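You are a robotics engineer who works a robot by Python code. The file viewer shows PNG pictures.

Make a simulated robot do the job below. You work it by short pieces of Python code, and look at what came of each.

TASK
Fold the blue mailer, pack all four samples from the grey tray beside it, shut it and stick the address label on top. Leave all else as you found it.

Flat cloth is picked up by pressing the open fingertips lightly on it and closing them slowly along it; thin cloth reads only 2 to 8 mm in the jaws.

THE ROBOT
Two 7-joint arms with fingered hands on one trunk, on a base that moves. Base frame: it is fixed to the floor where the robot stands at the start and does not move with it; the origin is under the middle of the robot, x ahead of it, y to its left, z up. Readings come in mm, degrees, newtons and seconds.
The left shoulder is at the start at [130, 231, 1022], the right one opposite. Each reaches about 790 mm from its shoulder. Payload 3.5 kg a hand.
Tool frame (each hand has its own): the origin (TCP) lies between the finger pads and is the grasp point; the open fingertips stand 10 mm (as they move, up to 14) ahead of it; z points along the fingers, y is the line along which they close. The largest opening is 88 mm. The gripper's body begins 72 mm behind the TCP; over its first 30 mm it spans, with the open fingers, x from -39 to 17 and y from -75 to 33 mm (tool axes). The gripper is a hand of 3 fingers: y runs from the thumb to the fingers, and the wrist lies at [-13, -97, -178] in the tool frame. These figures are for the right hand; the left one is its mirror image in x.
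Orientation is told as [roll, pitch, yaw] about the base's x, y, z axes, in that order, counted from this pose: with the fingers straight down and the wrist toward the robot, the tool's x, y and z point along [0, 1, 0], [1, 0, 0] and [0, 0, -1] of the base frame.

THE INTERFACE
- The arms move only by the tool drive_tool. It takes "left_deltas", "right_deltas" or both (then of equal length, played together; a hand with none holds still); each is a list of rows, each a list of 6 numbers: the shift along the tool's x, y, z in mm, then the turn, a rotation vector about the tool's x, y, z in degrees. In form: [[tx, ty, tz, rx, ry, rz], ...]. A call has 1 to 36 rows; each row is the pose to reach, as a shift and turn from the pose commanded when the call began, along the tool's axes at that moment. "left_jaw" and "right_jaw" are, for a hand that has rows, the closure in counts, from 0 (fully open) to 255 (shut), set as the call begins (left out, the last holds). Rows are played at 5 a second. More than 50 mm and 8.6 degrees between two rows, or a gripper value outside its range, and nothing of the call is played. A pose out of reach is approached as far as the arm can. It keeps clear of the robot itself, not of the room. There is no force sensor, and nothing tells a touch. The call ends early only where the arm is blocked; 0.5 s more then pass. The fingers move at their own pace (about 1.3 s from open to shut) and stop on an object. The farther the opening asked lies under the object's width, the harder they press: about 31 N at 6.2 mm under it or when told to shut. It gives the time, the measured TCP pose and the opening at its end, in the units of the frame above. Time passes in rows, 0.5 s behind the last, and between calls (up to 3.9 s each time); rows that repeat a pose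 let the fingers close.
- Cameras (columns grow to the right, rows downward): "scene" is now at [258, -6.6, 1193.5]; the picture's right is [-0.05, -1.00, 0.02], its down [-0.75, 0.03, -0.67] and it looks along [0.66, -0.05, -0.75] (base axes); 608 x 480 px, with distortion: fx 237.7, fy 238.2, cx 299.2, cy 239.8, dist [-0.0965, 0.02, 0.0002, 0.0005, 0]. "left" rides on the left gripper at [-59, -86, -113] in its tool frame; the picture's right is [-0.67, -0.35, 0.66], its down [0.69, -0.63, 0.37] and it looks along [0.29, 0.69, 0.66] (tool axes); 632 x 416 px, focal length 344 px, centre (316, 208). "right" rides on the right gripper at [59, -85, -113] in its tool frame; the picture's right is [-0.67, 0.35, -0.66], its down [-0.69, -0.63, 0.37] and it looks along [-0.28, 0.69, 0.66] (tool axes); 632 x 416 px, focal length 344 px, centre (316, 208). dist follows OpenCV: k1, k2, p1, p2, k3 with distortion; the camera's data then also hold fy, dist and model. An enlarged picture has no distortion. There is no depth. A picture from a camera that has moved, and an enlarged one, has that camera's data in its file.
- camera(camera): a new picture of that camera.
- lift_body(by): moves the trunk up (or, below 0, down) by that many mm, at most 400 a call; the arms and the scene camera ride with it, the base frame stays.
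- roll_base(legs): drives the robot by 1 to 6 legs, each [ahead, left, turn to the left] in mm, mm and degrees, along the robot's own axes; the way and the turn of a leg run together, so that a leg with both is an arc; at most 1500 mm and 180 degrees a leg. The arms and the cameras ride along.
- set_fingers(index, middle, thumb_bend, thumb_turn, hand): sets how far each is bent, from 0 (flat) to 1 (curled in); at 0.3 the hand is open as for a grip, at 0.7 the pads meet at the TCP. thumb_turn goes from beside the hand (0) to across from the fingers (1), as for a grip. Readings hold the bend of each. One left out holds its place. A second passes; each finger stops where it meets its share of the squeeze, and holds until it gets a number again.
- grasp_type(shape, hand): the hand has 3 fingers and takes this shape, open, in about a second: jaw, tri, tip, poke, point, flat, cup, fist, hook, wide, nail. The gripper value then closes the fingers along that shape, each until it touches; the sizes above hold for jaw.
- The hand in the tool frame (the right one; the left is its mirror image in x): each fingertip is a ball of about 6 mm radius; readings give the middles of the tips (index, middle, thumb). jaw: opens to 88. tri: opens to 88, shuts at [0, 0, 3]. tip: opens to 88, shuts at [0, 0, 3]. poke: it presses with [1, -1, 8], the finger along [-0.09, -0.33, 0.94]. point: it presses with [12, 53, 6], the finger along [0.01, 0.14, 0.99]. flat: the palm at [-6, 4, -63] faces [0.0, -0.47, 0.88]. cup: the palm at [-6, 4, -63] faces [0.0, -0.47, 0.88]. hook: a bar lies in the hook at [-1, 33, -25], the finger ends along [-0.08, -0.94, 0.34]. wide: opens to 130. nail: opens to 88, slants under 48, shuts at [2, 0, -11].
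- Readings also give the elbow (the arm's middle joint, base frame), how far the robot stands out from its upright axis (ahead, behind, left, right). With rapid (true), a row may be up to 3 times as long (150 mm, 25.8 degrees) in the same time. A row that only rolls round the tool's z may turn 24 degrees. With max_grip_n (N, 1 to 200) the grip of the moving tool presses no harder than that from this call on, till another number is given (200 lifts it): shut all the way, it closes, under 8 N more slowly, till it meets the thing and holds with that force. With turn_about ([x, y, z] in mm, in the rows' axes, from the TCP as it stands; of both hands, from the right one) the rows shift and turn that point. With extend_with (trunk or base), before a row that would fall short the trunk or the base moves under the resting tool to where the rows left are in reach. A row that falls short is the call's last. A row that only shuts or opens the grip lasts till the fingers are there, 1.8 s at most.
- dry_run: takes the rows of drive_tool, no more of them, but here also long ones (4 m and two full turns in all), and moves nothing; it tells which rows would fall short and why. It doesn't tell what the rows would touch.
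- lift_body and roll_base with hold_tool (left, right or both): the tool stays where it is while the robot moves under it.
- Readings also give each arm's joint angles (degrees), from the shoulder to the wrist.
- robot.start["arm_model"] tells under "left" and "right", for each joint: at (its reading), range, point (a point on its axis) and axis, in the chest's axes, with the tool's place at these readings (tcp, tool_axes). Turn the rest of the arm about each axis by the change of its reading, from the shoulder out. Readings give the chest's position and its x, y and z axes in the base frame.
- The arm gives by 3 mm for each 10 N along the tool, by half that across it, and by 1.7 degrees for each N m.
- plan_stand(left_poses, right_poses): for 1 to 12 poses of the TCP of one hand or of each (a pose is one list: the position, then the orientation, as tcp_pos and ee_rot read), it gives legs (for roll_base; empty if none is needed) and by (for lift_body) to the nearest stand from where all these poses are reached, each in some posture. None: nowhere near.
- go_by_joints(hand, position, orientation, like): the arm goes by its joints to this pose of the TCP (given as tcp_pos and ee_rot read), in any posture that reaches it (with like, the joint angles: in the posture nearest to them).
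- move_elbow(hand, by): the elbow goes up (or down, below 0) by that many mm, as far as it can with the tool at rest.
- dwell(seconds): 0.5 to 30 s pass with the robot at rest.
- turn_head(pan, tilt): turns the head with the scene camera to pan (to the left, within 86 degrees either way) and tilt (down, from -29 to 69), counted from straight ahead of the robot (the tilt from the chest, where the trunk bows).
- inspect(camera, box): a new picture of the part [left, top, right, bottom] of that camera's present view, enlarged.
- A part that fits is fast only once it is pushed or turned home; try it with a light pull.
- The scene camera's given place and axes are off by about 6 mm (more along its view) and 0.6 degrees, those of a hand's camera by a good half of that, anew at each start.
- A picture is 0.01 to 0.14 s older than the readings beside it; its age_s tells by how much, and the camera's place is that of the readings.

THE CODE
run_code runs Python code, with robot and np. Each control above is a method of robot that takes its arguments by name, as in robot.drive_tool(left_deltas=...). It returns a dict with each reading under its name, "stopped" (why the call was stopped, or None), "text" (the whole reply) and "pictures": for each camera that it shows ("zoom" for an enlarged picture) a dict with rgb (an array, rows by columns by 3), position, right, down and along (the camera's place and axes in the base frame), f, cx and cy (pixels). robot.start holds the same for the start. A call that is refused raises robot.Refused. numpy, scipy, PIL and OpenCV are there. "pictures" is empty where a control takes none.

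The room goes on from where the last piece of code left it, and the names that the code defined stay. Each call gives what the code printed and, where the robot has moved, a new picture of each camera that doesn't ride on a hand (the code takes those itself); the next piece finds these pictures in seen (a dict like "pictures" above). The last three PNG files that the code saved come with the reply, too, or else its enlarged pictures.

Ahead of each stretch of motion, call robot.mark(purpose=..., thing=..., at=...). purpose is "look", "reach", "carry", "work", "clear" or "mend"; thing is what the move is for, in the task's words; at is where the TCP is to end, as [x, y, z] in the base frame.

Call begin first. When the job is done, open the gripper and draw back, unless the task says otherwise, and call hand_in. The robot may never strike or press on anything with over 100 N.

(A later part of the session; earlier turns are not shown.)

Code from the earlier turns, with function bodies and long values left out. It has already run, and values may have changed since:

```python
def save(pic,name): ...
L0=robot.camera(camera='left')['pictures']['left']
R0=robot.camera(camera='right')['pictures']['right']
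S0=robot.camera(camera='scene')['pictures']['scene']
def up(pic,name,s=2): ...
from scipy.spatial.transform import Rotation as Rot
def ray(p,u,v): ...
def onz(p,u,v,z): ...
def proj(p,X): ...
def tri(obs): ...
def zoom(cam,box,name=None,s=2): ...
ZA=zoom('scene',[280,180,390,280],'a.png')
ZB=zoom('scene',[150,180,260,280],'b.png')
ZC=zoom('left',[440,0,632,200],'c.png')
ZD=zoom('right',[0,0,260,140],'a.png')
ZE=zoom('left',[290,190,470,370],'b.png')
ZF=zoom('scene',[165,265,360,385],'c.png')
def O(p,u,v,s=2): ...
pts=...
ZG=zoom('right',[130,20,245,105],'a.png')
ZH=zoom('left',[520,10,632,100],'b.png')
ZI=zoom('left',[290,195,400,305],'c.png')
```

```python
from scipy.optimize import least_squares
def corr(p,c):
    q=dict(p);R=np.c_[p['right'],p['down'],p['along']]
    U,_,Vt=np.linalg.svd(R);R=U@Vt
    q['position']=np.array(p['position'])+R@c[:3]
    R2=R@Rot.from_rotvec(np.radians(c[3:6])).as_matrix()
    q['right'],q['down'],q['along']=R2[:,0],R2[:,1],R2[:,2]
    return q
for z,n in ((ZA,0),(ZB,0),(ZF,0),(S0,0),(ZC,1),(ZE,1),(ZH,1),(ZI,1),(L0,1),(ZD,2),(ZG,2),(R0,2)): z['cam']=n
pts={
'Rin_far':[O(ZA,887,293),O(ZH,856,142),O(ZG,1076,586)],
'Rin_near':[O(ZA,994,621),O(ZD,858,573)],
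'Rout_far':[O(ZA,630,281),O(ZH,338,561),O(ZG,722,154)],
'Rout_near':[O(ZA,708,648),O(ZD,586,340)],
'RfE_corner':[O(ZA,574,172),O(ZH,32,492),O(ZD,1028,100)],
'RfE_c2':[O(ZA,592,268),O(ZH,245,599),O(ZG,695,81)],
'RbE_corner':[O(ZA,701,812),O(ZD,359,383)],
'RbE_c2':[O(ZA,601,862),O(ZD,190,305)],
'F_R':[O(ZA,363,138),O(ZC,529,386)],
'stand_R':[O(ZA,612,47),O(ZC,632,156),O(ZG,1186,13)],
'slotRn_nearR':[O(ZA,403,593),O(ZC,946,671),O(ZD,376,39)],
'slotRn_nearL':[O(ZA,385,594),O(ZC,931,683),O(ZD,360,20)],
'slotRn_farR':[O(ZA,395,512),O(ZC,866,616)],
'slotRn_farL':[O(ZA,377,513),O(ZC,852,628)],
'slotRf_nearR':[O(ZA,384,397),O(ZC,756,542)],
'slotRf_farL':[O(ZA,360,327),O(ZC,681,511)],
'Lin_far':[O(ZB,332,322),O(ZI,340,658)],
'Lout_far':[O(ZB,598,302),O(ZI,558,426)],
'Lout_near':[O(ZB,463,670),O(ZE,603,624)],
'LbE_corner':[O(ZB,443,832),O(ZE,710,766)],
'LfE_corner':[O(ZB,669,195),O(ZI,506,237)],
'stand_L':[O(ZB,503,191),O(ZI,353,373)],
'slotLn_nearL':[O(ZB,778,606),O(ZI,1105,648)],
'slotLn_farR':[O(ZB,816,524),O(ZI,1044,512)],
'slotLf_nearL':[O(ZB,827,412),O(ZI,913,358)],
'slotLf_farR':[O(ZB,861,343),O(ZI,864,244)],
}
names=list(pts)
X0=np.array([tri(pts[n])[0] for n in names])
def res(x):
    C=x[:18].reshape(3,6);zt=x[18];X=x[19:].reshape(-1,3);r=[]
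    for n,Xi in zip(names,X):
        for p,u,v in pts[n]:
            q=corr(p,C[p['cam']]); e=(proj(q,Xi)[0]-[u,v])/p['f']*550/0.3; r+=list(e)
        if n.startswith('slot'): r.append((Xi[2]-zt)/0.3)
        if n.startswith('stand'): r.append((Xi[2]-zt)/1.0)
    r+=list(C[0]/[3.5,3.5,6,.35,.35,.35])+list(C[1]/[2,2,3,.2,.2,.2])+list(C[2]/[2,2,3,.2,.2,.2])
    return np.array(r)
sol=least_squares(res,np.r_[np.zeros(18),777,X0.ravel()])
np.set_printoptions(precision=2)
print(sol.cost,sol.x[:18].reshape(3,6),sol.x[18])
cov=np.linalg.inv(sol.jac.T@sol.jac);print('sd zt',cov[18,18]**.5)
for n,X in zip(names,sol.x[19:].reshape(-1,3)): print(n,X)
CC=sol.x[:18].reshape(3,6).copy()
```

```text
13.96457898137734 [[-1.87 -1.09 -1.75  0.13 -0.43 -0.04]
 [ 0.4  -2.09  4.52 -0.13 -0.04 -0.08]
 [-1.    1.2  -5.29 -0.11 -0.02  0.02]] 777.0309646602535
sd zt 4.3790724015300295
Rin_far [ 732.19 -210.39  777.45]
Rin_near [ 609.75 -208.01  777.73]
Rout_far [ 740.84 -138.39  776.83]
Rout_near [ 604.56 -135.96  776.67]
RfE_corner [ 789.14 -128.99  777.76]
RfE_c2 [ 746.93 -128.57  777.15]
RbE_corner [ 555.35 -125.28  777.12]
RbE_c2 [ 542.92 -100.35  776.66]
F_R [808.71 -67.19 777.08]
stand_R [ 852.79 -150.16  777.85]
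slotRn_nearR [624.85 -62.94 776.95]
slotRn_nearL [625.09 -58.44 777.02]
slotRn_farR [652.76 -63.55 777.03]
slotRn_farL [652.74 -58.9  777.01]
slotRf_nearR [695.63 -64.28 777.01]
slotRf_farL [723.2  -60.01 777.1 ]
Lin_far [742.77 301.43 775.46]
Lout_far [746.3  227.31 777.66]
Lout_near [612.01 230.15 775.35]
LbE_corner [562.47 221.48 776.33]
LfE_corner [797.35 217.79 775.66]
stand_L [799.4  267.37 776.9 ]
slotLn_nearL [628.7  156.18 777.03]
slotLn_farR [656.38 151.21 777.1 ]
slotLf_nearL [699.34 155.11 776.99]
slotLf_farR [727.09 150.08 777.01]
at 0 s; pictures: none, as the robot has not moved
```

```python
np.set_printoptions(precision=1)
def cc(p): return corr(p,CC[p['cam']])
def Z(p,u,v,z=777,s=2): 
    _,a,b=O(p,u,v,s); return onz(cc(p),a,b,z)
X=dict(zip(names,sol.x[19:].reshape(-1,3)))
cen=(X['slotRn_nearR']+X['slotLn_nearL']+X['slotRf_farL']+X['slotLf_farR'])/4
ev=(X['slotLn_nearL']-X['slotRn_nearR'])+(X['slotLf_farR']-X['slotRf_farL']);ev[2]=0;ev/=np.linalg.norm(ev);eu=np.array([ev[1],-ev[0],0])
print(cen,np.degrees(np.arctan2(eu[1],eu[0])))
def loc(P): return np.array([(P-cen)@eu,(P-cen)@ev,P[2]-777])
for n in names: print(n,loc(X[n]))
for n,(p,u,v) in {'Fcrease R':(ZA,378,288),'Bcrease R':(ZA,415,648),'Rcrease far':(ZA,393,284),'Rcrease near':(ZA,430,648),'bridge near':(ZA,727,634),'bridge near0':(ZA,707,635),'tabtip':(ZA,992,578),'tabbase':(ZA,984,584),
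 'B top R':(ZA,436,884),'lid R':(ZA,405,888),'lidcrease L':(ZF,349,157),'lidcrease R':(ZF,932,146),'dustR1':(ZF,1121,287),'dustR2':(ZF,1143,417),'dustR3':(ZF,962,489),'lidend R':(ZF,962,513),'lidend L':(ZF,258,532),'tuck R':(ZF,947,514),'tuck L':(ZF,272,533),'tuckR2':(ZF,957,680),'tuck end R':(ZF,872,750),'tuck end L':(ZF,305,769),'dustL1':(ZF,131,305),'dustL2':(ZF,87,443),'dustL3':(ZF,262,507),'notch':(ZA,33,142),'notchb':(ZA,0,162)}.items(): print(n,loc(Z(p,u,v)),Z(p,u,v))
for n,(u,v) in {'tableNL':(158,573),'tableFL':(275,333),'edge':(760,490),'edge2':(1100,445),'far':(890,287),'trayNL':(700,376),'trayFL':(663,299),'trayFR':(803,292),'dispNL':(832,459),'dispNR':(912,455),'dispFL':(802,408),'orange':(761,386),'standFL':(400,327),'standFR':(641,308),'blue':(953,420)}.items(): print(n,Z(S0,u,v,774))
print('stand top',tri([O(cc(S0),421,226),O(cc(L0),468,262)]))
```

```text
[676.   45.8 777. ] -1.032539643323904
Rin_far [  60.8 -255.2    0.4]
Rin_near [ -61.6 -255.     0.7]
Rout_far [  68.2 -183.    -0.2]
Rout_near [ -68.1 -183.    -0.3]
RfE_corner [ 116.3 -172.8    0.8]
RfE_c2 [  74.1 -173.1    0.1]
RbE_corner [-117.5 -173.3    0.1]
RbE_c2 [-130.4 -148.6   -0.3]
F_R [ 134.8 -110.6    0.1]
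stand_R [ 180.3 -192.8    0.8]
slotRn_nearR [ -49.1 -109.7   -0. ]
slotRn_nearL [ -49.  -105.2    0. ]
slotRn_farR [ -21.2 -109.8    0. ]
slotRn_farL [ -21.3 -105.1    0. ]
slotRf_nearR [  21.6 -109.7    0. ]
slotRf_farL [  49.1 -105.     0.1]
Lin_far [ 62.2 256.8  -1.5]
Lout_far [ 67.1 182.7   0.7]
Lout_near [-67.3 183.1  -1.6]
LbE_corner [-116.6  173.6   -0.7]
LfE_corner [118.3 174.1  -1.3]
stand_L [119.4 223.7  -0.1]
slotLn_nearL [-49.2 109.5   0. ]
slotLn_farR [-21.5 105.    0.1]
slotLf_nearL [ 21.4 109.7  -0. ]
slotLf_farR [ 49.2 105.2   0. ]
Fcrease R [  66.1 -111.     0. ] [740.  -66.3 777. ]
Bcrease R [ -66.9 -111.3    0. ] [607.  -64.3 777. ]
Rcrease far [  67.7 -115.4    0. ] [741.6 -70.7 777. ]
Rcrease near [ -67. -115.    0.] [606.9 -67.9 777. ]
bridge near [ -64.  -188.4    0. ] [ 608.6 -141.3  777. ]
bridge near0 [ -64.2 -183.4    0. ] [ 608.4 -136.4  777. ]
tabtip [ -46.9 -258.4    0. ] [ 624.4 -211.6  777. ]
tabbase [ -48.9 -255.8    0. ] [ 622.5 -209.1  777. ]
B top R [-135.7 -110.8    0. ] [538.3 -62.5 777. ]
lid R [-136.6 -103.8    0. ] [537.5 -55.5 777. ]
lidcrease L [-136.6  103.     0. ] [541.2 151.3 777. ]
lidcrease R [-136.5 -103.5    0. ] [537.6 -55.2 777. ]
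dustR1 [-193.7 -162.2    0. ] [ 479.4 -112.9  777. ]
dustR2 [-238.3 -161.8    0. ] [ 434.8 -111.7  777. ]
dustR3 [-259.1 -103.6    0. ] [415.  -53.1 777. ]
lidend R [-266.2 -103.     0. ] [407.9 -52.3 777. ]
lidend L [-266.3  102.9    0. ] [411.5 153.5 777. ]
tuck R [-266.4  -98.5    0. ] [407.8 -47.9 777. ]
tuck L [-266.7   98.7    0. ] [411.1 149.4 777. ]
tuckR2 [-311.3  -97.7    0. ] [362.9 -46.2 777. ]
tuck end R [-327.7  -73.6    0. ] [347.  -21.9 777. ]
tuck end L [-328.    75.5    0. ] [349.4 127.2 777. ]
dustL1 [-192.5  161.9    0. ] [486.4 211.2 777. ]
dustL2 [-238.4  161.     0. ] [440.5 211.1 777. ]
dustL3 [-259.1  103.5    0. ] [418.8 154.  777. ]
notch [134.6 -11.    0. ] [810.3  32.4 777. ]
notchb [125.   -1.5   0. ] [800.9  42.1 777. ]
tableNL [519.2 451.2 774. ]
tableFL [1000.2  520.7  774. ]
edge [ 612.1 -219.   774. ]
edge2 [ 676.2 -756.2  774. ]
far [1147.  -655.7  774. ]
trayNL [ 838.9 -190.6  774. ]
trayFL [1080.7 -169.3  774. ]
trayFR [1114.4 -452.9  774. ]
dispNL [ 660.  -328.7  774. ]
dispNR [ 664.  -444.1  774. ]
dispFL [ 761.4 -323.6  774. ]
orange [ 812.9 -277.9  774. ]
standFL [1000.5  296.6  774. ]
standFR [1047.  -124.4  774. ]
blue [ 732.5 -546.9  774. ]
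stand top (array([828.8, 170.7, 999.1]), [2.5, 2.5])
at 0 s; pictures: none, as the robot has not moved
```

```python
def plane_line(p,a,b):
    o,d1=ray(*O(p,*a));_,d2=ray(*O(p,*b));n=np.cross(d1,d2);return o,n/np.linalg.norm(n)
o,n=plane_line(cc(L0),(360,280),(555,0))
for uv in ((397,181),(540,172),(688,167)):
    o2,d=ray(*O(cc(S0),*uv));t=(o-o2)@n/(d@n);print('board top',o2+t*d)
print('gusset R foot',Z(ZA,347,50), 'gusset L foot',Z(ZB,791,140))
print('gusset top',tri([O(cc(S0),418,226),O(cc(L0),466,261)]))
a=zoom('scene',[0,0,260,200],'a.png')
b=zoom('scene',[490,160,608,300],'b.png')
c=zoom('scene',[200,400,400,480],'c.png')
```

```text
board top [ 839.4  186.5 1044.5]
board top [ 843.7   29.6 1048. ]
board top [ 837.4 -132.  1055.1]
gusset R foot [854.6 -66.  777. ] gusset L foot [821.7 185.3 777. ]
gusset top (array([843.1, 177. , 994.2]), [1.0, 1.0])
at 0 s; pictures: a.png, b.png, c.png
```

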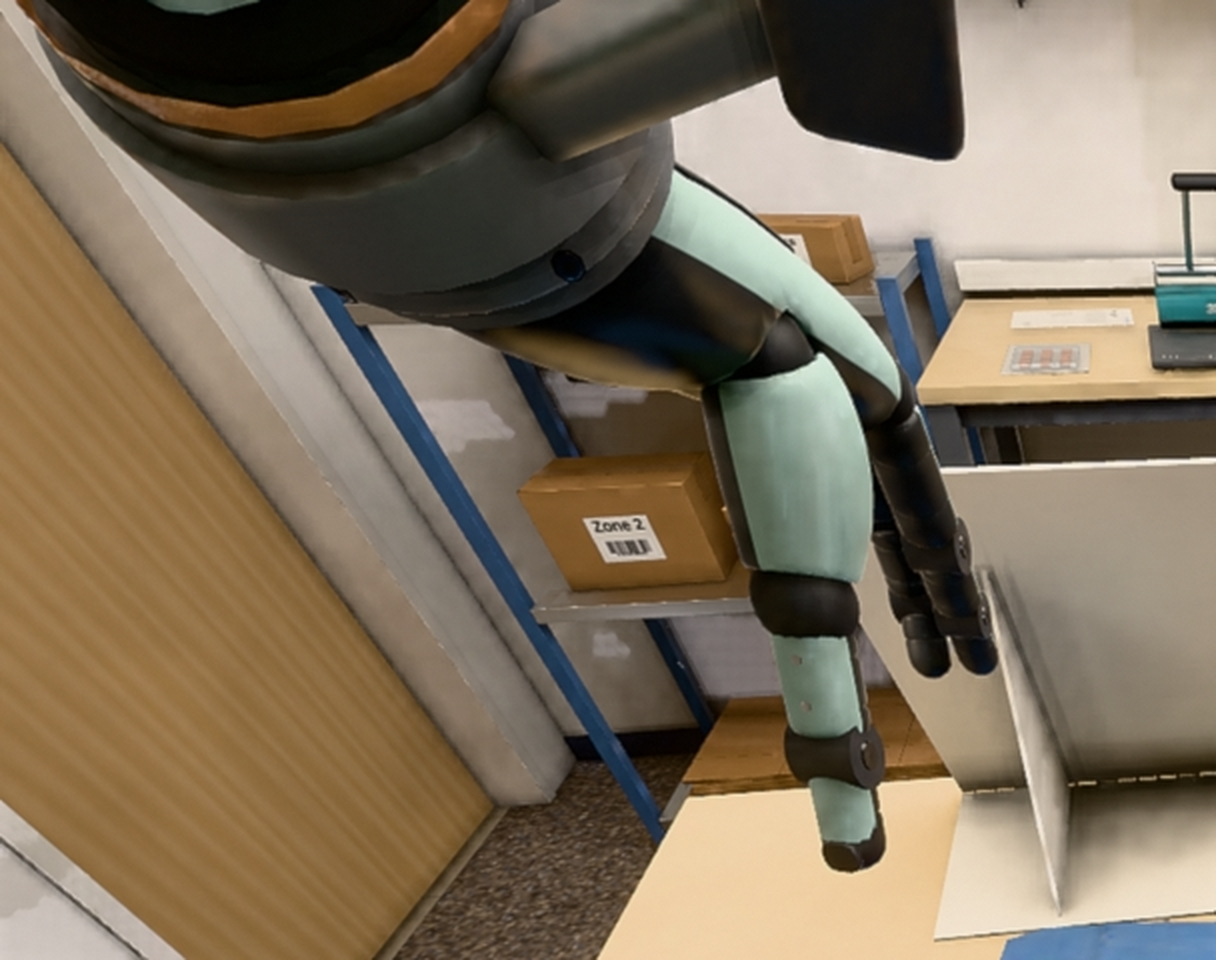

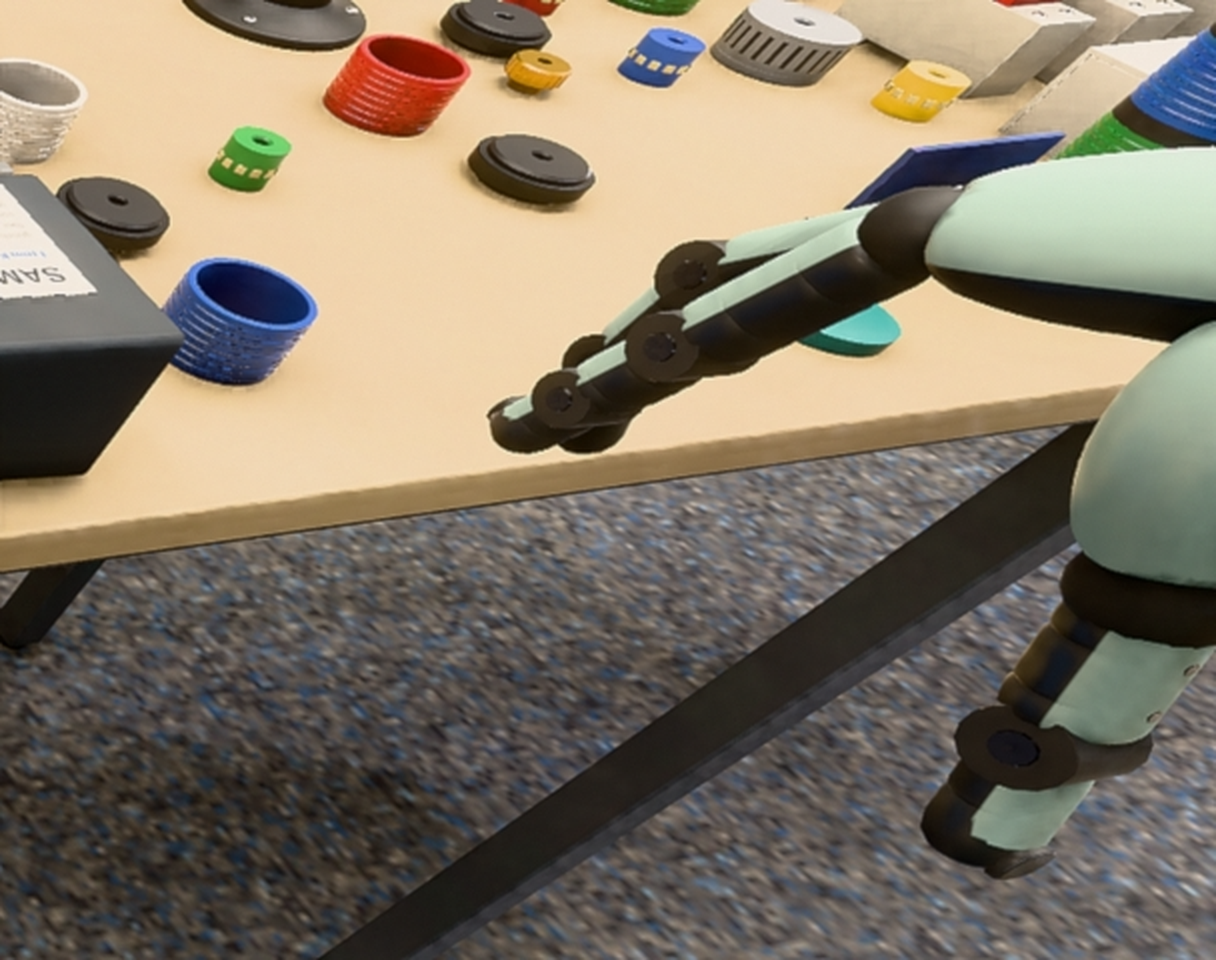

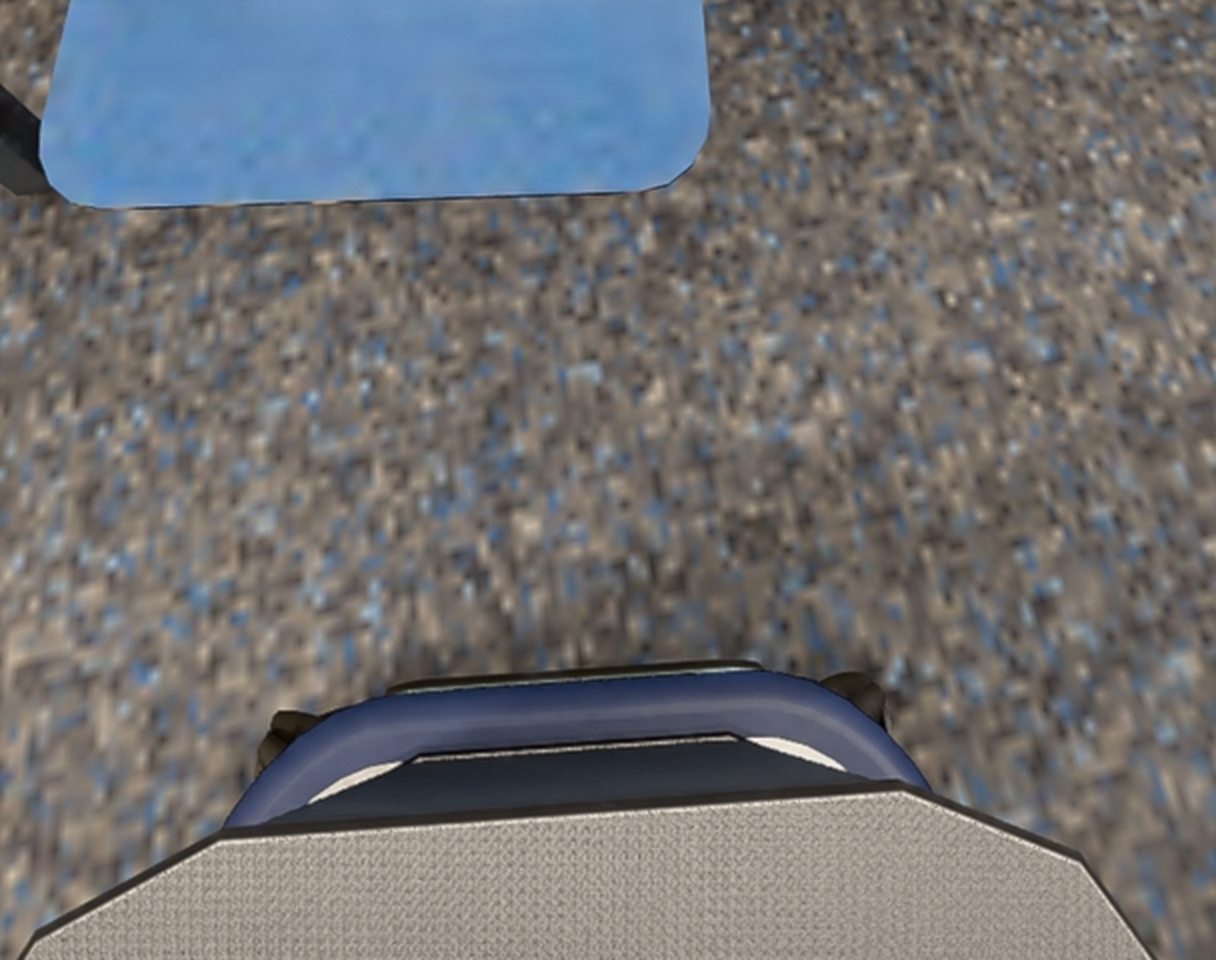

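```python
RZ0=np.array([[0,1,0],[1,0,0],[0,0,-1.]]).T
def RM(rpy): return Rot.from_euler('xyz',rpy,degrees=True).as_matrix()@RZ0
def RPY(R): return Rot.from_matrix(R@RZ0.T).as_euler('xyz',degrees=True)
ST=dict(robot.start)
def meas(h,st=None):
    st=st or ST; return np.array(st[h+'_tcp_pos'],float),RM(st[h+'_ee_rot'])
b['cam']=0;a['cam']=0
P,R=meas('right')
for n,(u,v,xt) in {'idxPIP':(657,345,15),'idxDIP':(556,398,13),'idxtip':(518,425,5),'idxMCP':(905,228,10),'thIP':(1012,745,8),'thMCP':(1150,595,0),'thtip':(958,828,0),'thnail':(995,875,0),'idxnail':(488,415,5)}.items():
    o,d=ray(*O(cc(b),u,v));o=R.T@(o-P);d=R.T@d;print(n,o+d*(xt-o[0])/d[0])
# fingertip ball centres seen by the scene camera
for h in ('left','right'):
    P,R=meas(h);T=P+np.array(ST[h+'_fingertips'])@R.T
    print(h,(proj(cc(a if h=='left' else b),T)*2+.5), (proj(cc(L0 if h=='left' else R0),T)*2+.5))
r=robot.plan_stand(left_poses=[[656,110,780,0,0,-90]],right_poses=[[790,-25,770,0,0,10],[680,-25,810,0,0,10]]);print(r['text'])
```

```text
idxPIP [ 15.   39.7 -27.8]
idxDIP [13.  47.2 -7.3]
idxtip [ 5.  54.   6.9]
idxMCP [ 10.   28.6 -62.4]
thIP [  8.  -42.  -12.6]
thMCP [  0.  -30.9 -36.7]
thtip [  0.  -45.6   7.5]
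thnail [  0.  -53.8   8.8]
idxnail [ 5.  60.3  9.8]
left [[975.9 650.3]
 [928.  654. ]
 [850.3 836.8]] [[606.3 402.4]
 [573.7 438.6]
 [775.3 790.8]]
right [[ 551.1  425.1]
 [ 610.   424.6]
 [1031.6  830.7]] [[661.2 386.2]
 [692.8 421.1]
 [507.9 745. ]]
legs: [[150.0, 75.0, 0.0]]
by: 0.0
at 0 s; pictures: scene
```

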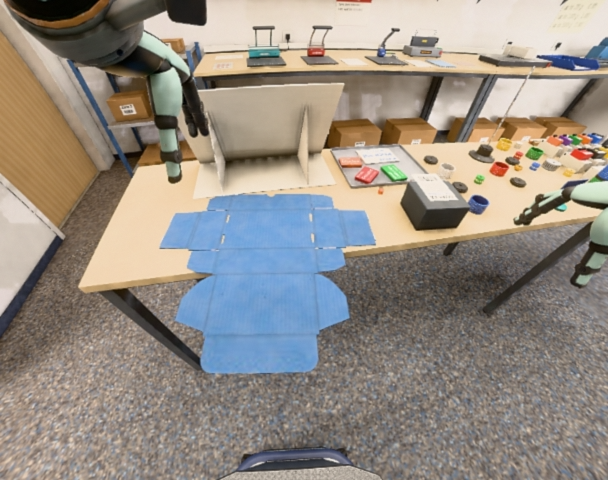

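```python
AM=robot.start['arm_model']
def chest(st=None):
    st=st or ST; return np.array(st['chest position'],float),np.array(st['chest axes'],float).T
def rodr(a,t):
    K=np.array([[0,-a[2],a[1]],[a[2],0,-a[0]],[-a[1],a[0],0]]);return np.eye(3)+np.sin(t)*K+(1-np.cos(t))*K@K
def fk(h,q,ch,full=False):
    m=AM[h];R=np.eye(3);t=np.zeros(3);pts=[];axs=[]
    for i in range(7):
        a=np.array(m['axis'][i]);a/=np.linalg.norm(a);p=np.array(m['point'][i])
        pts.append(ch[0]+ch[1]@(R@p+t));axs.append(ch[1]@R@a)
        Ri=rodr(a,np.radians(q[i]-m['at'][i]));t=R@(p-Ri@p)+t;R=R@Ri
    P=ch[0]+ch[1]@(R@np.array(m['tcp'])+t);Rt=ch[1]@R@np.array(m['tool_axes']).T
    return (P,Rt,np.array(pts),np.array(axs)) if full else (P,Rt)
def ik(h,P,R,q0,ch,it=80):
    q=np.array(q0,float);lo,hi=np.array(AM[h]['range']).T;lo=lo+2;hi=hi-2
    for k in range(it):
        p,r,pts,ax=fk(h,q,ch,True);e=np.r_[P-p,200*Rot.from_matrix(R@r.T).as_rotvec()]
        if np.linalg.norm(e)<.2: break
        J=np.r_[np.cross(ax,p-pts).T,200*ax.T];free=np.ones(7,bool)
        for _ in range(3):
            Jf=J*free;dq=np.degrees(Jf.T@np.linalg.solve(Jf@Jf.T+100*np.eye(6),e))
            bad=((q<=lo)&(dq<0))|((q>=hi)&(dq>0))
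            if not bad.any():break
            free&=~bad
        dq*=min(1,10/max(abs(dq).max(),1e-9));q=np.clip(q+dq,lo,hi)
    return q,np.linalg.norm(e)
def iks(h,P,R,ch,n=25):
    lo,hi=np.array(AM[h]['range']).T;rng=np.random.default_rng(0);out=[]
    for i in range(n):
        q,e=ik(h,np.array(P,float),R,ST[h+'_joint angles'] if i==0 else rng.uniform(lo,hi),ch)
        out.append((e,q,fk(h,q,ch,True)[2][3]))
    return out
c0=chest()
for dx,dy in ((70,35),(100,35),(130,35)):
    ch=(c0[0]+[dx,dy,0],c0[1]);print(dx,dy)
    for h,P,rpy in (('left',[656,110,783],[0,0,-90]),('left',[656,110,783],[0,0,-60]),('right',[790,-25,772],[0,0,10]),('right',[790,-25,772],[0,8,20]),('right',[680,-200,772],[0,0,90])):
        o=iks(h,P,RM(rpy),ch,8);print(' ',h,P,rpy,round(o[0][0],1),o[0][1],o[0][2],'best',round(min(x[0] for x in o),1))
```

```text
70 35
  left [656, 110, 783] [0, 0, -90] 0.0 [ 74.7  41.4 -38.7  83.5 117.6 -93.7 -15.3] [455.6 388.6 896.7] best 0.0
  left [656, 110, 783] [0, 0, -60] 0.0 [ 73.4  48.5 -44.7  98.1  95.3 -77.7  18.7] [442.4 420.7 906.6] best 0.0
  right [790, -25, 772] [0, 0, 10] 163.4 [-64.  145.   73.  100.6  63.3 -27.3  81.1] [ 388.1 -389.  1088.6] best 0.0
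  right [790, -25, 772] [0, 8, 20] 169.6 [-64.  145.   73.5  98.7  79.8 -25.6  58.1] [ 388.1 -388.9 1088.8] best 0.1
  right [680, -200, 772] [0, 0, 90] 0.0 [  68.3   53.4  -30.8   72.7  130.7 -103.8  -32.8] [ 421.2 -381.1  906.8] best 0.0
100 35
  left [656, 110, 783] [0, 0, -90] 0.0 [ 71.9  44.6 -39.1  92.6 116.5 -91.7 -10.9] [474.3 407.  892.3] best 0.0
  left [656, 110, 783] [0, 0, -60] 0.0 [ 71.5  51.4 -45.2 106.1  93.5 -77.5  24.1] [462.7 435.5 906.8] best 0.0
  right [790, -25, 772] [0, 0, 10] 146.0 [-64.  145.   73.3 103.2  63.4 -30.   83.3] [ 418.1 -388.9 1088.7] best 0.0
  right [790, -25, 772] [0, 8, 20] 151.8 [-64.  145.   73.8 101.2  78.8 -27.9  61.3] [ 418.1 -388.8 1089. ] best 0.0
  right [680, -200, 772] [0, 0, 90] 0.0 [  62.7   56.6  -28.1   82.7  130.4 -102.1  -29.1] [ 429.7 -401.2  899.2] best 0.0
130 35
  left [656, 110, 783] [0, 0, -90] 0.0 [ 69.3  47.4 -39.3 100.9 115.2 -89.8  -6.7] [493.3 423.  889.5] best 0.0
  left [656, 110, 783] [0, 0, -60] 0.1 [ 69.9  54.1 -45.8 113.5  91.6 -77.3  29.5] [483.6 448.4 908.1] best 0.0
  right [790, -25, 772] [0, 0, 10] 129.7 [-64.  145.   73.6 109.1  56.7 -37.2  95.2] [ 448.1 -388.8 1088.9] best 0.0
  right [790, -25, 772] [0, 8, 20] 134.9 [-64.  145.   74.1 103.7  79.  -30.3  63.4] [ 448.1 -388.7 1089.1] best 0.0
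  right [680, -200, 772] [0, 0, 90] 0.0 [  57.1   59.2  -24.7   91.6  129.9 -100.9  -25.8] [ 438.2 -417.6  892.3] best 0.0
at 0 s; pictures: none, as the robot has not moved
```

```python
from scipy.spatial.transform import Slerp
from scipy.interpolate import PchipInterpolator
CMD={}
def sync(*hs):
    for h in hs or ('left','right'): CMD[h]=meas(h)
def upd(r):
    for k,v in r.items():
        if k not in('pictures','text'): ST[k]=v
    if r.get('stopped'): print('STOPPED',r['stopped'])
    return r
def show(*hs):
    for h in hs or ('left','right'):
        P,R=meas(h);e=P-CMD[h][0];er=np.degrees(Rot.from_matrix(R@CMD[h][1].T).as_rotvec())
        print(h,P,np.array(ST[h+'_ee_rot']),'err',e,er,'w',ST[h+'_grip_width'],'tips',ST[h+'_fingertips'],'q',ST[h+'_joint angles'])
def asR(r): 
    r=np.array(r,float); return r if r.shape==(3,3) else RM(r)
def dense(start,wps,smooth=True):
    Ps=np.array([start[0]]+[np.array(w[0],float) for w in wps]);Rs=[start[1]]
    for w in wps: Rs.append(Rs[-1] if len(w)<2 or w[1] is None else asR(w[1]))
    Rs=Rot.from_matrix(np.array(Rs))
    return Ps,Rs
def plan(way,v=40,w=7.5,n=None,smooth=True):
    # way: {hand:[(P,R),...]} equal counts; v may be one speed per segment (mm a row)
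    D={h:dense(CMD[h],x) for h,x in way.items()};m=len(next(iter(way.values())))
    vs=np.broadcast_to(np.array(v,float),(m,));T=np.zeros(m)
    for h,(Ps,Rs) in D.items():
        T=np.maximum(T,np.linalg.norm(np.diff(Ps,axis=0),axis=1)/vs);T=np.maximum(T,np.degrees((Rs[1:]*Rs[:-1].inv()).magnitude())/w)
    T=np.maximum(T,1e-3)
    if not smooth: T=np.ceil(T-1e-6)
    t=np.r_[0,np.cumsum(T)];N=n or max(1,int(np.ceil(t[-1]-1e-6)))
    while True:
        s=np.linspace(0,t[-1],N+1);out={};ok=True
        for h,(Ps,Rs) in D.items():
            P=PchipInterpolator(t,Ps)(s) if smooth and m>1 else np.c_[[np.interp(s,t,Ps[:,i]) for i in range(3)]].T
            R=Slerp(t,Rs)(s);out[h]=(P[1:],R[1:].as_matrix())
            ok&=np.linalg.norm(np.diff(P,axis=0),axis=1).max()<49.5 and np.degrees((R[1:]*R[:-1].inv()).magnitude()).max()<8.5
        if ok: return out
        N+=1
def rows(h,P,R):
    P0,R0=CMD[h];return [[float(x) for x in np.r_[R0.T@(p-P0),np.degrees(Rot.from_matrix(R0.T@r).as_rotvec())]] for p,r in zip(P,R)]
def dry(way,**k):
    pl=plan(way,**k);N=len(next(iter(pl.values()))[0]);idx=np.unique(np.linspace(0,N-1,min(N,36)).round().astype(int))
    r=robot.dry_run(**{h+'_deltas':rows(h,pl[h][0][idx],pl[h][1][idx]) for h in pl});print(N,'rows:',r['text'][:900])
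LOG=[]
def play(pl,jaw={},**kw):
    N=len(next(iter(pl.values()))[0])
    for i in range(0,N,36):
        a={h+'_deltas':rows(h,pl[h][0][i:i+36],pl[h][1][i:i+36]) for h in pl}
        if i==0: a.update({h+'_jaw':int(j) for h,j in jaw.items()})
        r=upd(robot.drive_tool(**a,**kw));LOG.append(r['text'])
        for h in pl: CMD[h]=(pl[h][0][i:i+36][-1].copy(),pl[h][1][i:i+36][-1].copy())
        if r.get('stopped'): print(r['text']);break
    return r
def go(way,v=40,w=7.5,n=None,smooth=True,jaw={},**kw):
    return play(plan(way,v=v,w=w,n=n,smooth=smooth),jaw=jaw,**kw)
def mark(p,t,at): robot.mark(purpose=p,thing=t,at=[float(x) for x in at])
CAMI={'scene':0,'left':1,'right':2}
def cam(c,name=None,s=2):
    p=robot.camera(camera=c)['pictures'][c];p['cam']=CAMI[c]
    if name: up(p,name,s)
    return p
def zoom(c,box,name=None,s=2):
    z=robot.inspect(camera=c,box=[int(b) for b in box])['pictures']['zoom'];z['cam']=CAMI[c]
    if name: up(z,name,s)
    return z
def W(u,v,z=0): return np.array([cen[0],cen[1],ZT])+u*eu+v*ev+[0,0,z]
ZT=777.
mark('reach','blue mailer',W(115,-65,40))
r=upd(robot.roll_base(legs=[[80,35,0]]));print(r['text'])
r=upd(robot.grasp_type(shape='nail',hand='right'));sync();show()
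```

```text
clock: 1.7
left_tcp_pos: [576.4, 134.3, 1078.9]
left_ee_rot: [0.1, 0.0, 0.0]
left_grip_width: 87.4
left_shape: jaw
left_bend: [0.3, 0.3, 0.3, 0.97]
left_fingertips: [[-4.9, 48.7, 2.1], [9.4, 49.6, 3.4], [0.0, -49.8, 1.3]]
left_joint angles: [131.0, 65.0, -64.0, 112.0, 131.5, -122.0, 118.3]
left_elbow: [425.2, 414.5, 1167.6]
right_tcp_pos: [493.6, -298.4, 992.5]
right_ee_rot: [0.1, 0.1, 0.0]
right_grip_width: 87.5
right_shape: jaw
right_bend: [0.3, 0.3, 0.3, 0.97]
right_fingertips: [[4.8, 49.2, 2.4], [-9.3, 49.7, 3.2], [-0.5, -50.5, 0.2]]
right_joint angles: [8.1, 95.6, 50.8, 132.2, 128.8, -110.4, 83.7]
right_elbow: [225.9, -502.3, 1039.6]
trunk travel left (down, up): [-100.0, 354.0]
robot x, y, heading: [76.5, 32.3, -0.1]
stands out: [563.0, 255.0, 445.0, 604.0]
chest position: [148.9, 33.8, 1009.1]
chest axes: [[0.9451, 0.0003, -0.3267], [0.0, 1.0, 0.001], [0.3267, -0.0009, 0.9451]]
head pan, tilt: [-3.3, 29.2]
left [ 576.7  133.9 1078.2] [0.1 0.1 0. ] err [0. 0. 0.] [0. 0. 0.] w 87.4 tips [[-4.9, 48.7, 2.1], [9.4, 49.6, 3.4], [0.0, -49.8, 1.3]] q [130.9, 65.0, -63.9, 111.9, 131.4, -121.9, 118.3]
right [ 494.3 -297.6  992.7] [0.1 0.1 0. ] err [0. 0. 0.] [0. 0. 0.] w 87.9 tips [[0.5, 49.4, 2.1], [-8.1, -3.2, -35.7], [-0.5, -50.5, 0.2]] q [8.1, 95.7, 50.7, 132.1, 128.7, -110.2, 83.6]
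at 3 s; pictures: scene
```

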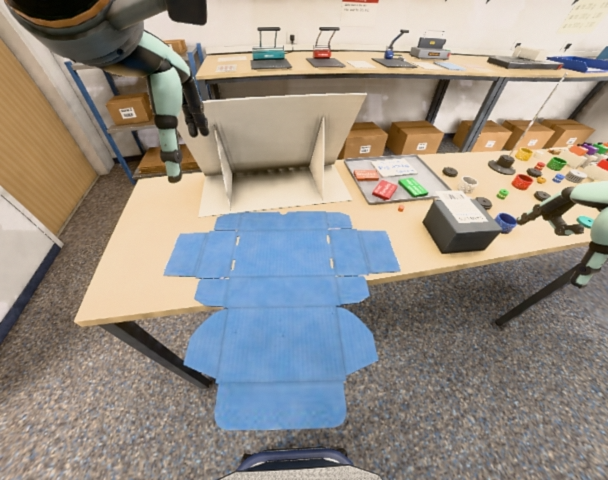

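```python
way={'left':[(W(-40,70,150),[0,0,-55]),(W(-15,50,35),[0,0,-91])],'right':[(W(0,-150,150),[0,3,12]),(W(118,-65,35),[0,6,15])]}
dry(way)
def simq(pl,ch=None):
    ch=ch or chest()
    for h,(Ps,Rs) in pl.items():
        q=np.array(ST[h+'_joint angles'])
        for i,(p,r) in enumerate(zip(Ps,Rs)):
            q,e=ik(h,p,r,q,ch)
            if i%4==0 or i==len(Ps)-1 or e>1: print(h,i,q,round(e,1),fk(h,q,ch,True)[2][3])
simq(plan(way))
```

```text
13 rows: every row is in reach
left fingertips at the last pose, as now bent (base frame): [[656.0, 49.0, 811.0], [670.0, 48.0, 810.0], [662.0, 148.0, 812.0]]
right fingertips at the last pose, as now bent (base frame): [[838.0, -8.0, 806.0], [794.0, -28.0, 849.0], [743.0, -33.0, 817.0]]
left 0 [ 123.4   64.5  -59.   112.6  125.7 -117.7  109. ] 0.0 [ 437.5  421.7 1141.6]
left 4 [  98.7   60.7  -43.9  111.6  112.  -101.9   69.3] 0.0 [ 458.7  436.  1043. ]
left 8 [ 83.2  51.6 -37.  101.7 111.7 -94.1  27.6] 0.0 [465.  421.  959.9]
left 12 [ 77.3  39.4 -36.4  83.5 119.1 -98.6 -10.9] 0.0 [471.6 375.6 904.8]
right 0 [ 10.4 105.7  41.3 129.6 123.3 -96.   79.9] 0.0 [ 238.4 -489.3 1088. ]
right 4 [ -9.9 143.   40.6 113.9 117.8 -54.6  68.3] 0.1 [ 311.  -374.  1213.3]
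right 6 [-55.2 145.   90.  102.  105.9 -75.3  74.6] 2.7 [ 389.1 -378.7 1123.8]
right 7 [-50.9 145.   80.9 101.4 102.9 -62.8  70.3] 25.9 [ 385.9 -376.7 1132.7]
right 8 [-53.9 145.   80.9 100.4  98.2 -56.5  69.1] 50.2 [ 389.  -379.  1123.6]
right 9 [-56.6 145.   80.9  99.4  92.9 -50.4  68.3] 76.2 [ 391.3 -381.2 1115.5]
right 10 [-57.3 145.   80.9  98.4  87.6 -44.6  67.7] 111.5 [ 391.8 -381.7 1113.3]
right 11 [-57.7 145.   80.9  97.5  82.2 -39.4  67.4] 152.7 [ 392.1 -382.1 1112. ]
right 12 [-64.  145.   78.5 101.4  72.5 -34.2  73.8] 155.5 [ 395.6 -387.9 1091.4]
at 3 s; pictures: scene
```

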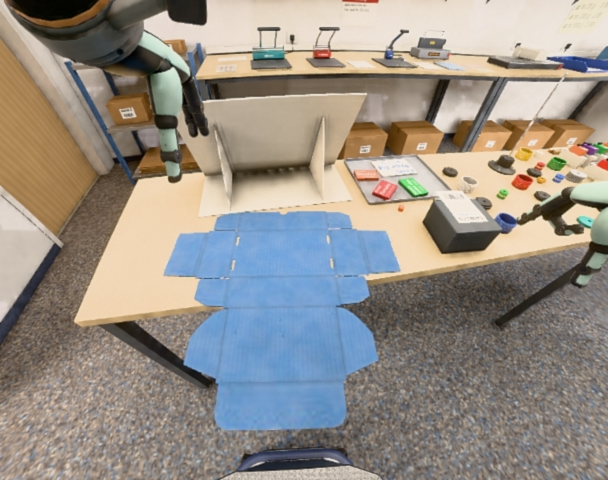

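```python
mark('reach','blue mailer: base and far wall',W(118,-65,35))
go(way,jaw={'right':140});show();print(ST['left_elbow'],ST['right_elbow'],ST['chest position'])
L1=cam('left','a.png');R1=cam('right','b.png');S1=zoom('scene',[160,120,400,310],'c.png')
```

```text
left [662.1 102.5 812.5] [  0.2  -0.3 -90.9] err [0.2 6.4 0.5] [-0.3 -0.2  0.1] w 87.4 tips [[-4.9, 48.7, 2.1], [9.4, 49.6, 3.4], [0.0, -49.8, 1.3]] q [77.0, 41.2, -37.0, 85.6, 119.7, -97.3, -10.8]
right [789.  -19.8 807.5] [-0.3  6.  15.1] err [-3.8  1.5 -4.5] [-0.3 -0.1  0.1] w 40.3 tips [[0.4, 25.5, -10.6], [-7.8, -2.8, -40.3], [-0.1, -26.0, -12.2]] q [87.8, 27.8, -41.0, 65.2, 74.1, -94.8, 57.9]
[467.4, 388.4, 910.6] [499.7, -230.1, 931.6] [150.1, 34.9, 1009.5]
at 7 s; pictures: scene, a.png, b.png, c.png
```

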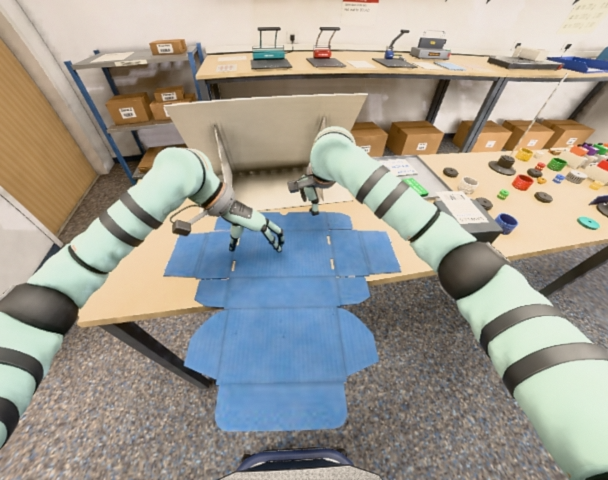

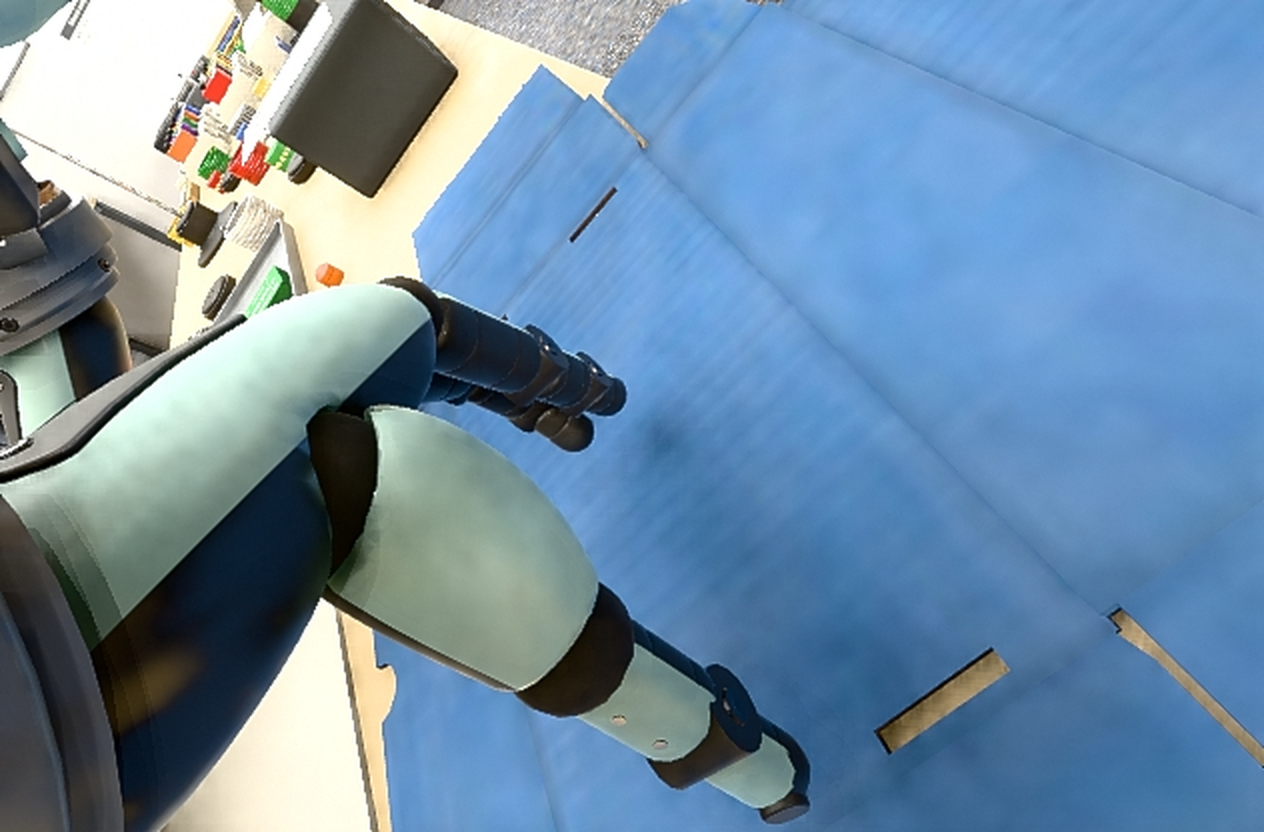

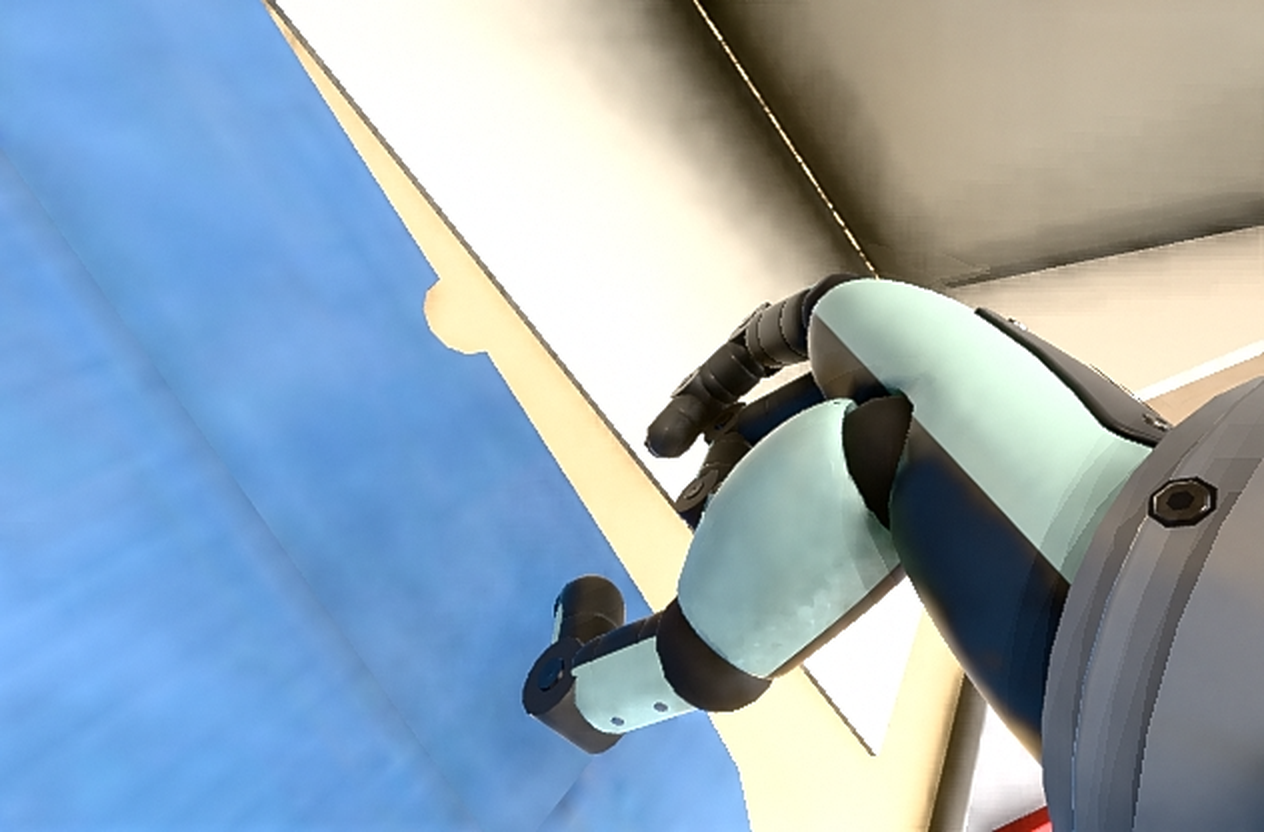

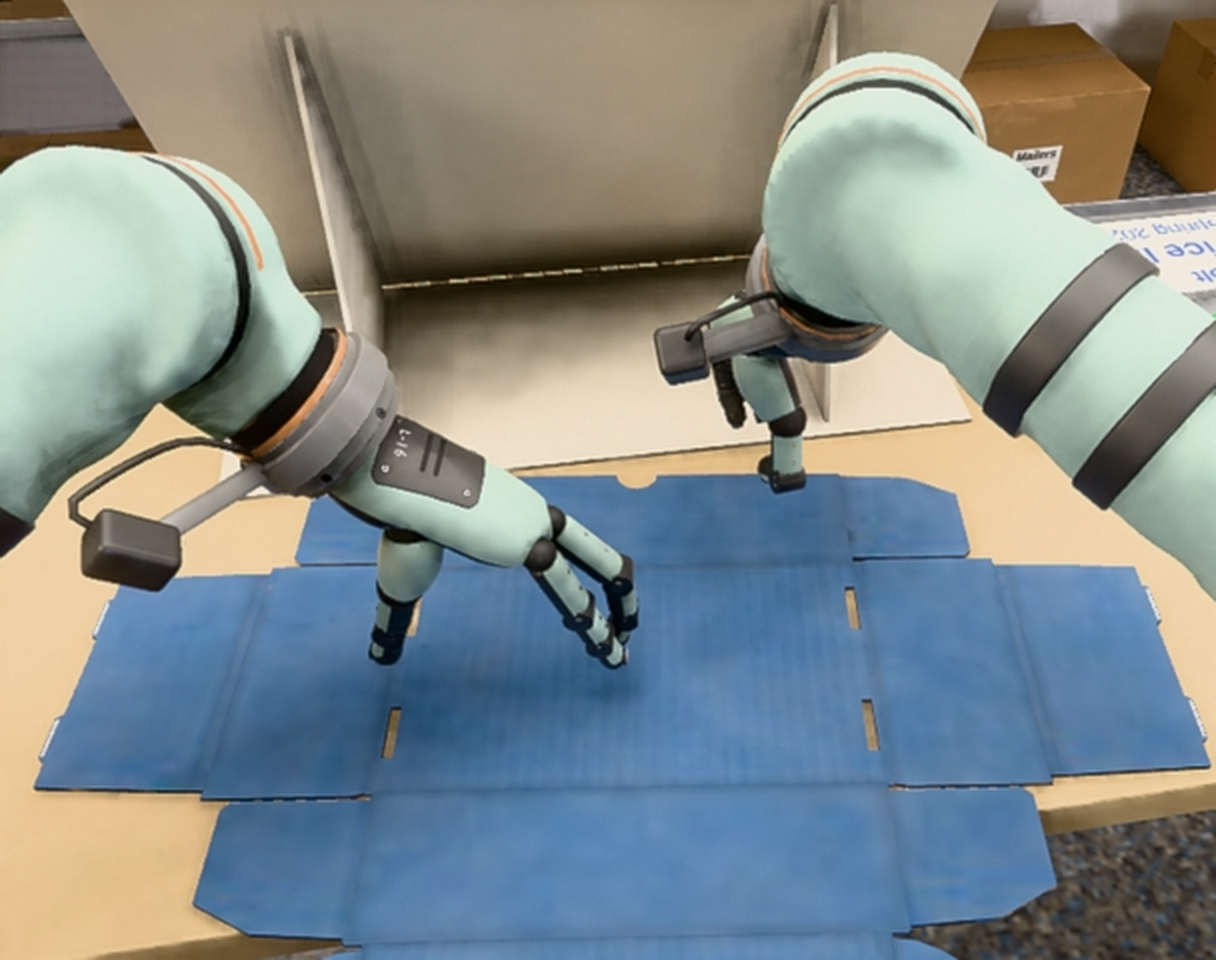

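```python
r=robot.camera(camera='left');print(r['text'][:600]);print([k for k in r])
print(L1['position'],R1['position'],S1['position'])
for h,p,o in (('left',L1,[-59,-86,-113]),('right',R1,[59,-85,-113])):
    P,R=meas(h);print(h,P+R@o,p['position'])
R1z=zoom('right',[190,110,400,290],'a.png')
```

```text
taken
['stopped', 'text', 'taken', 'pictures']
[603.1 188.2 925.5] [702.6  17.3 927. ] [ 336.3   29.7 1194. ]
left [604.1 190.  924.8] [603.1 188.2 925.5]
right [703.2  18.8 928.5] [702.6  17.3 927. ]
at 7 s; pictures: a.png
```

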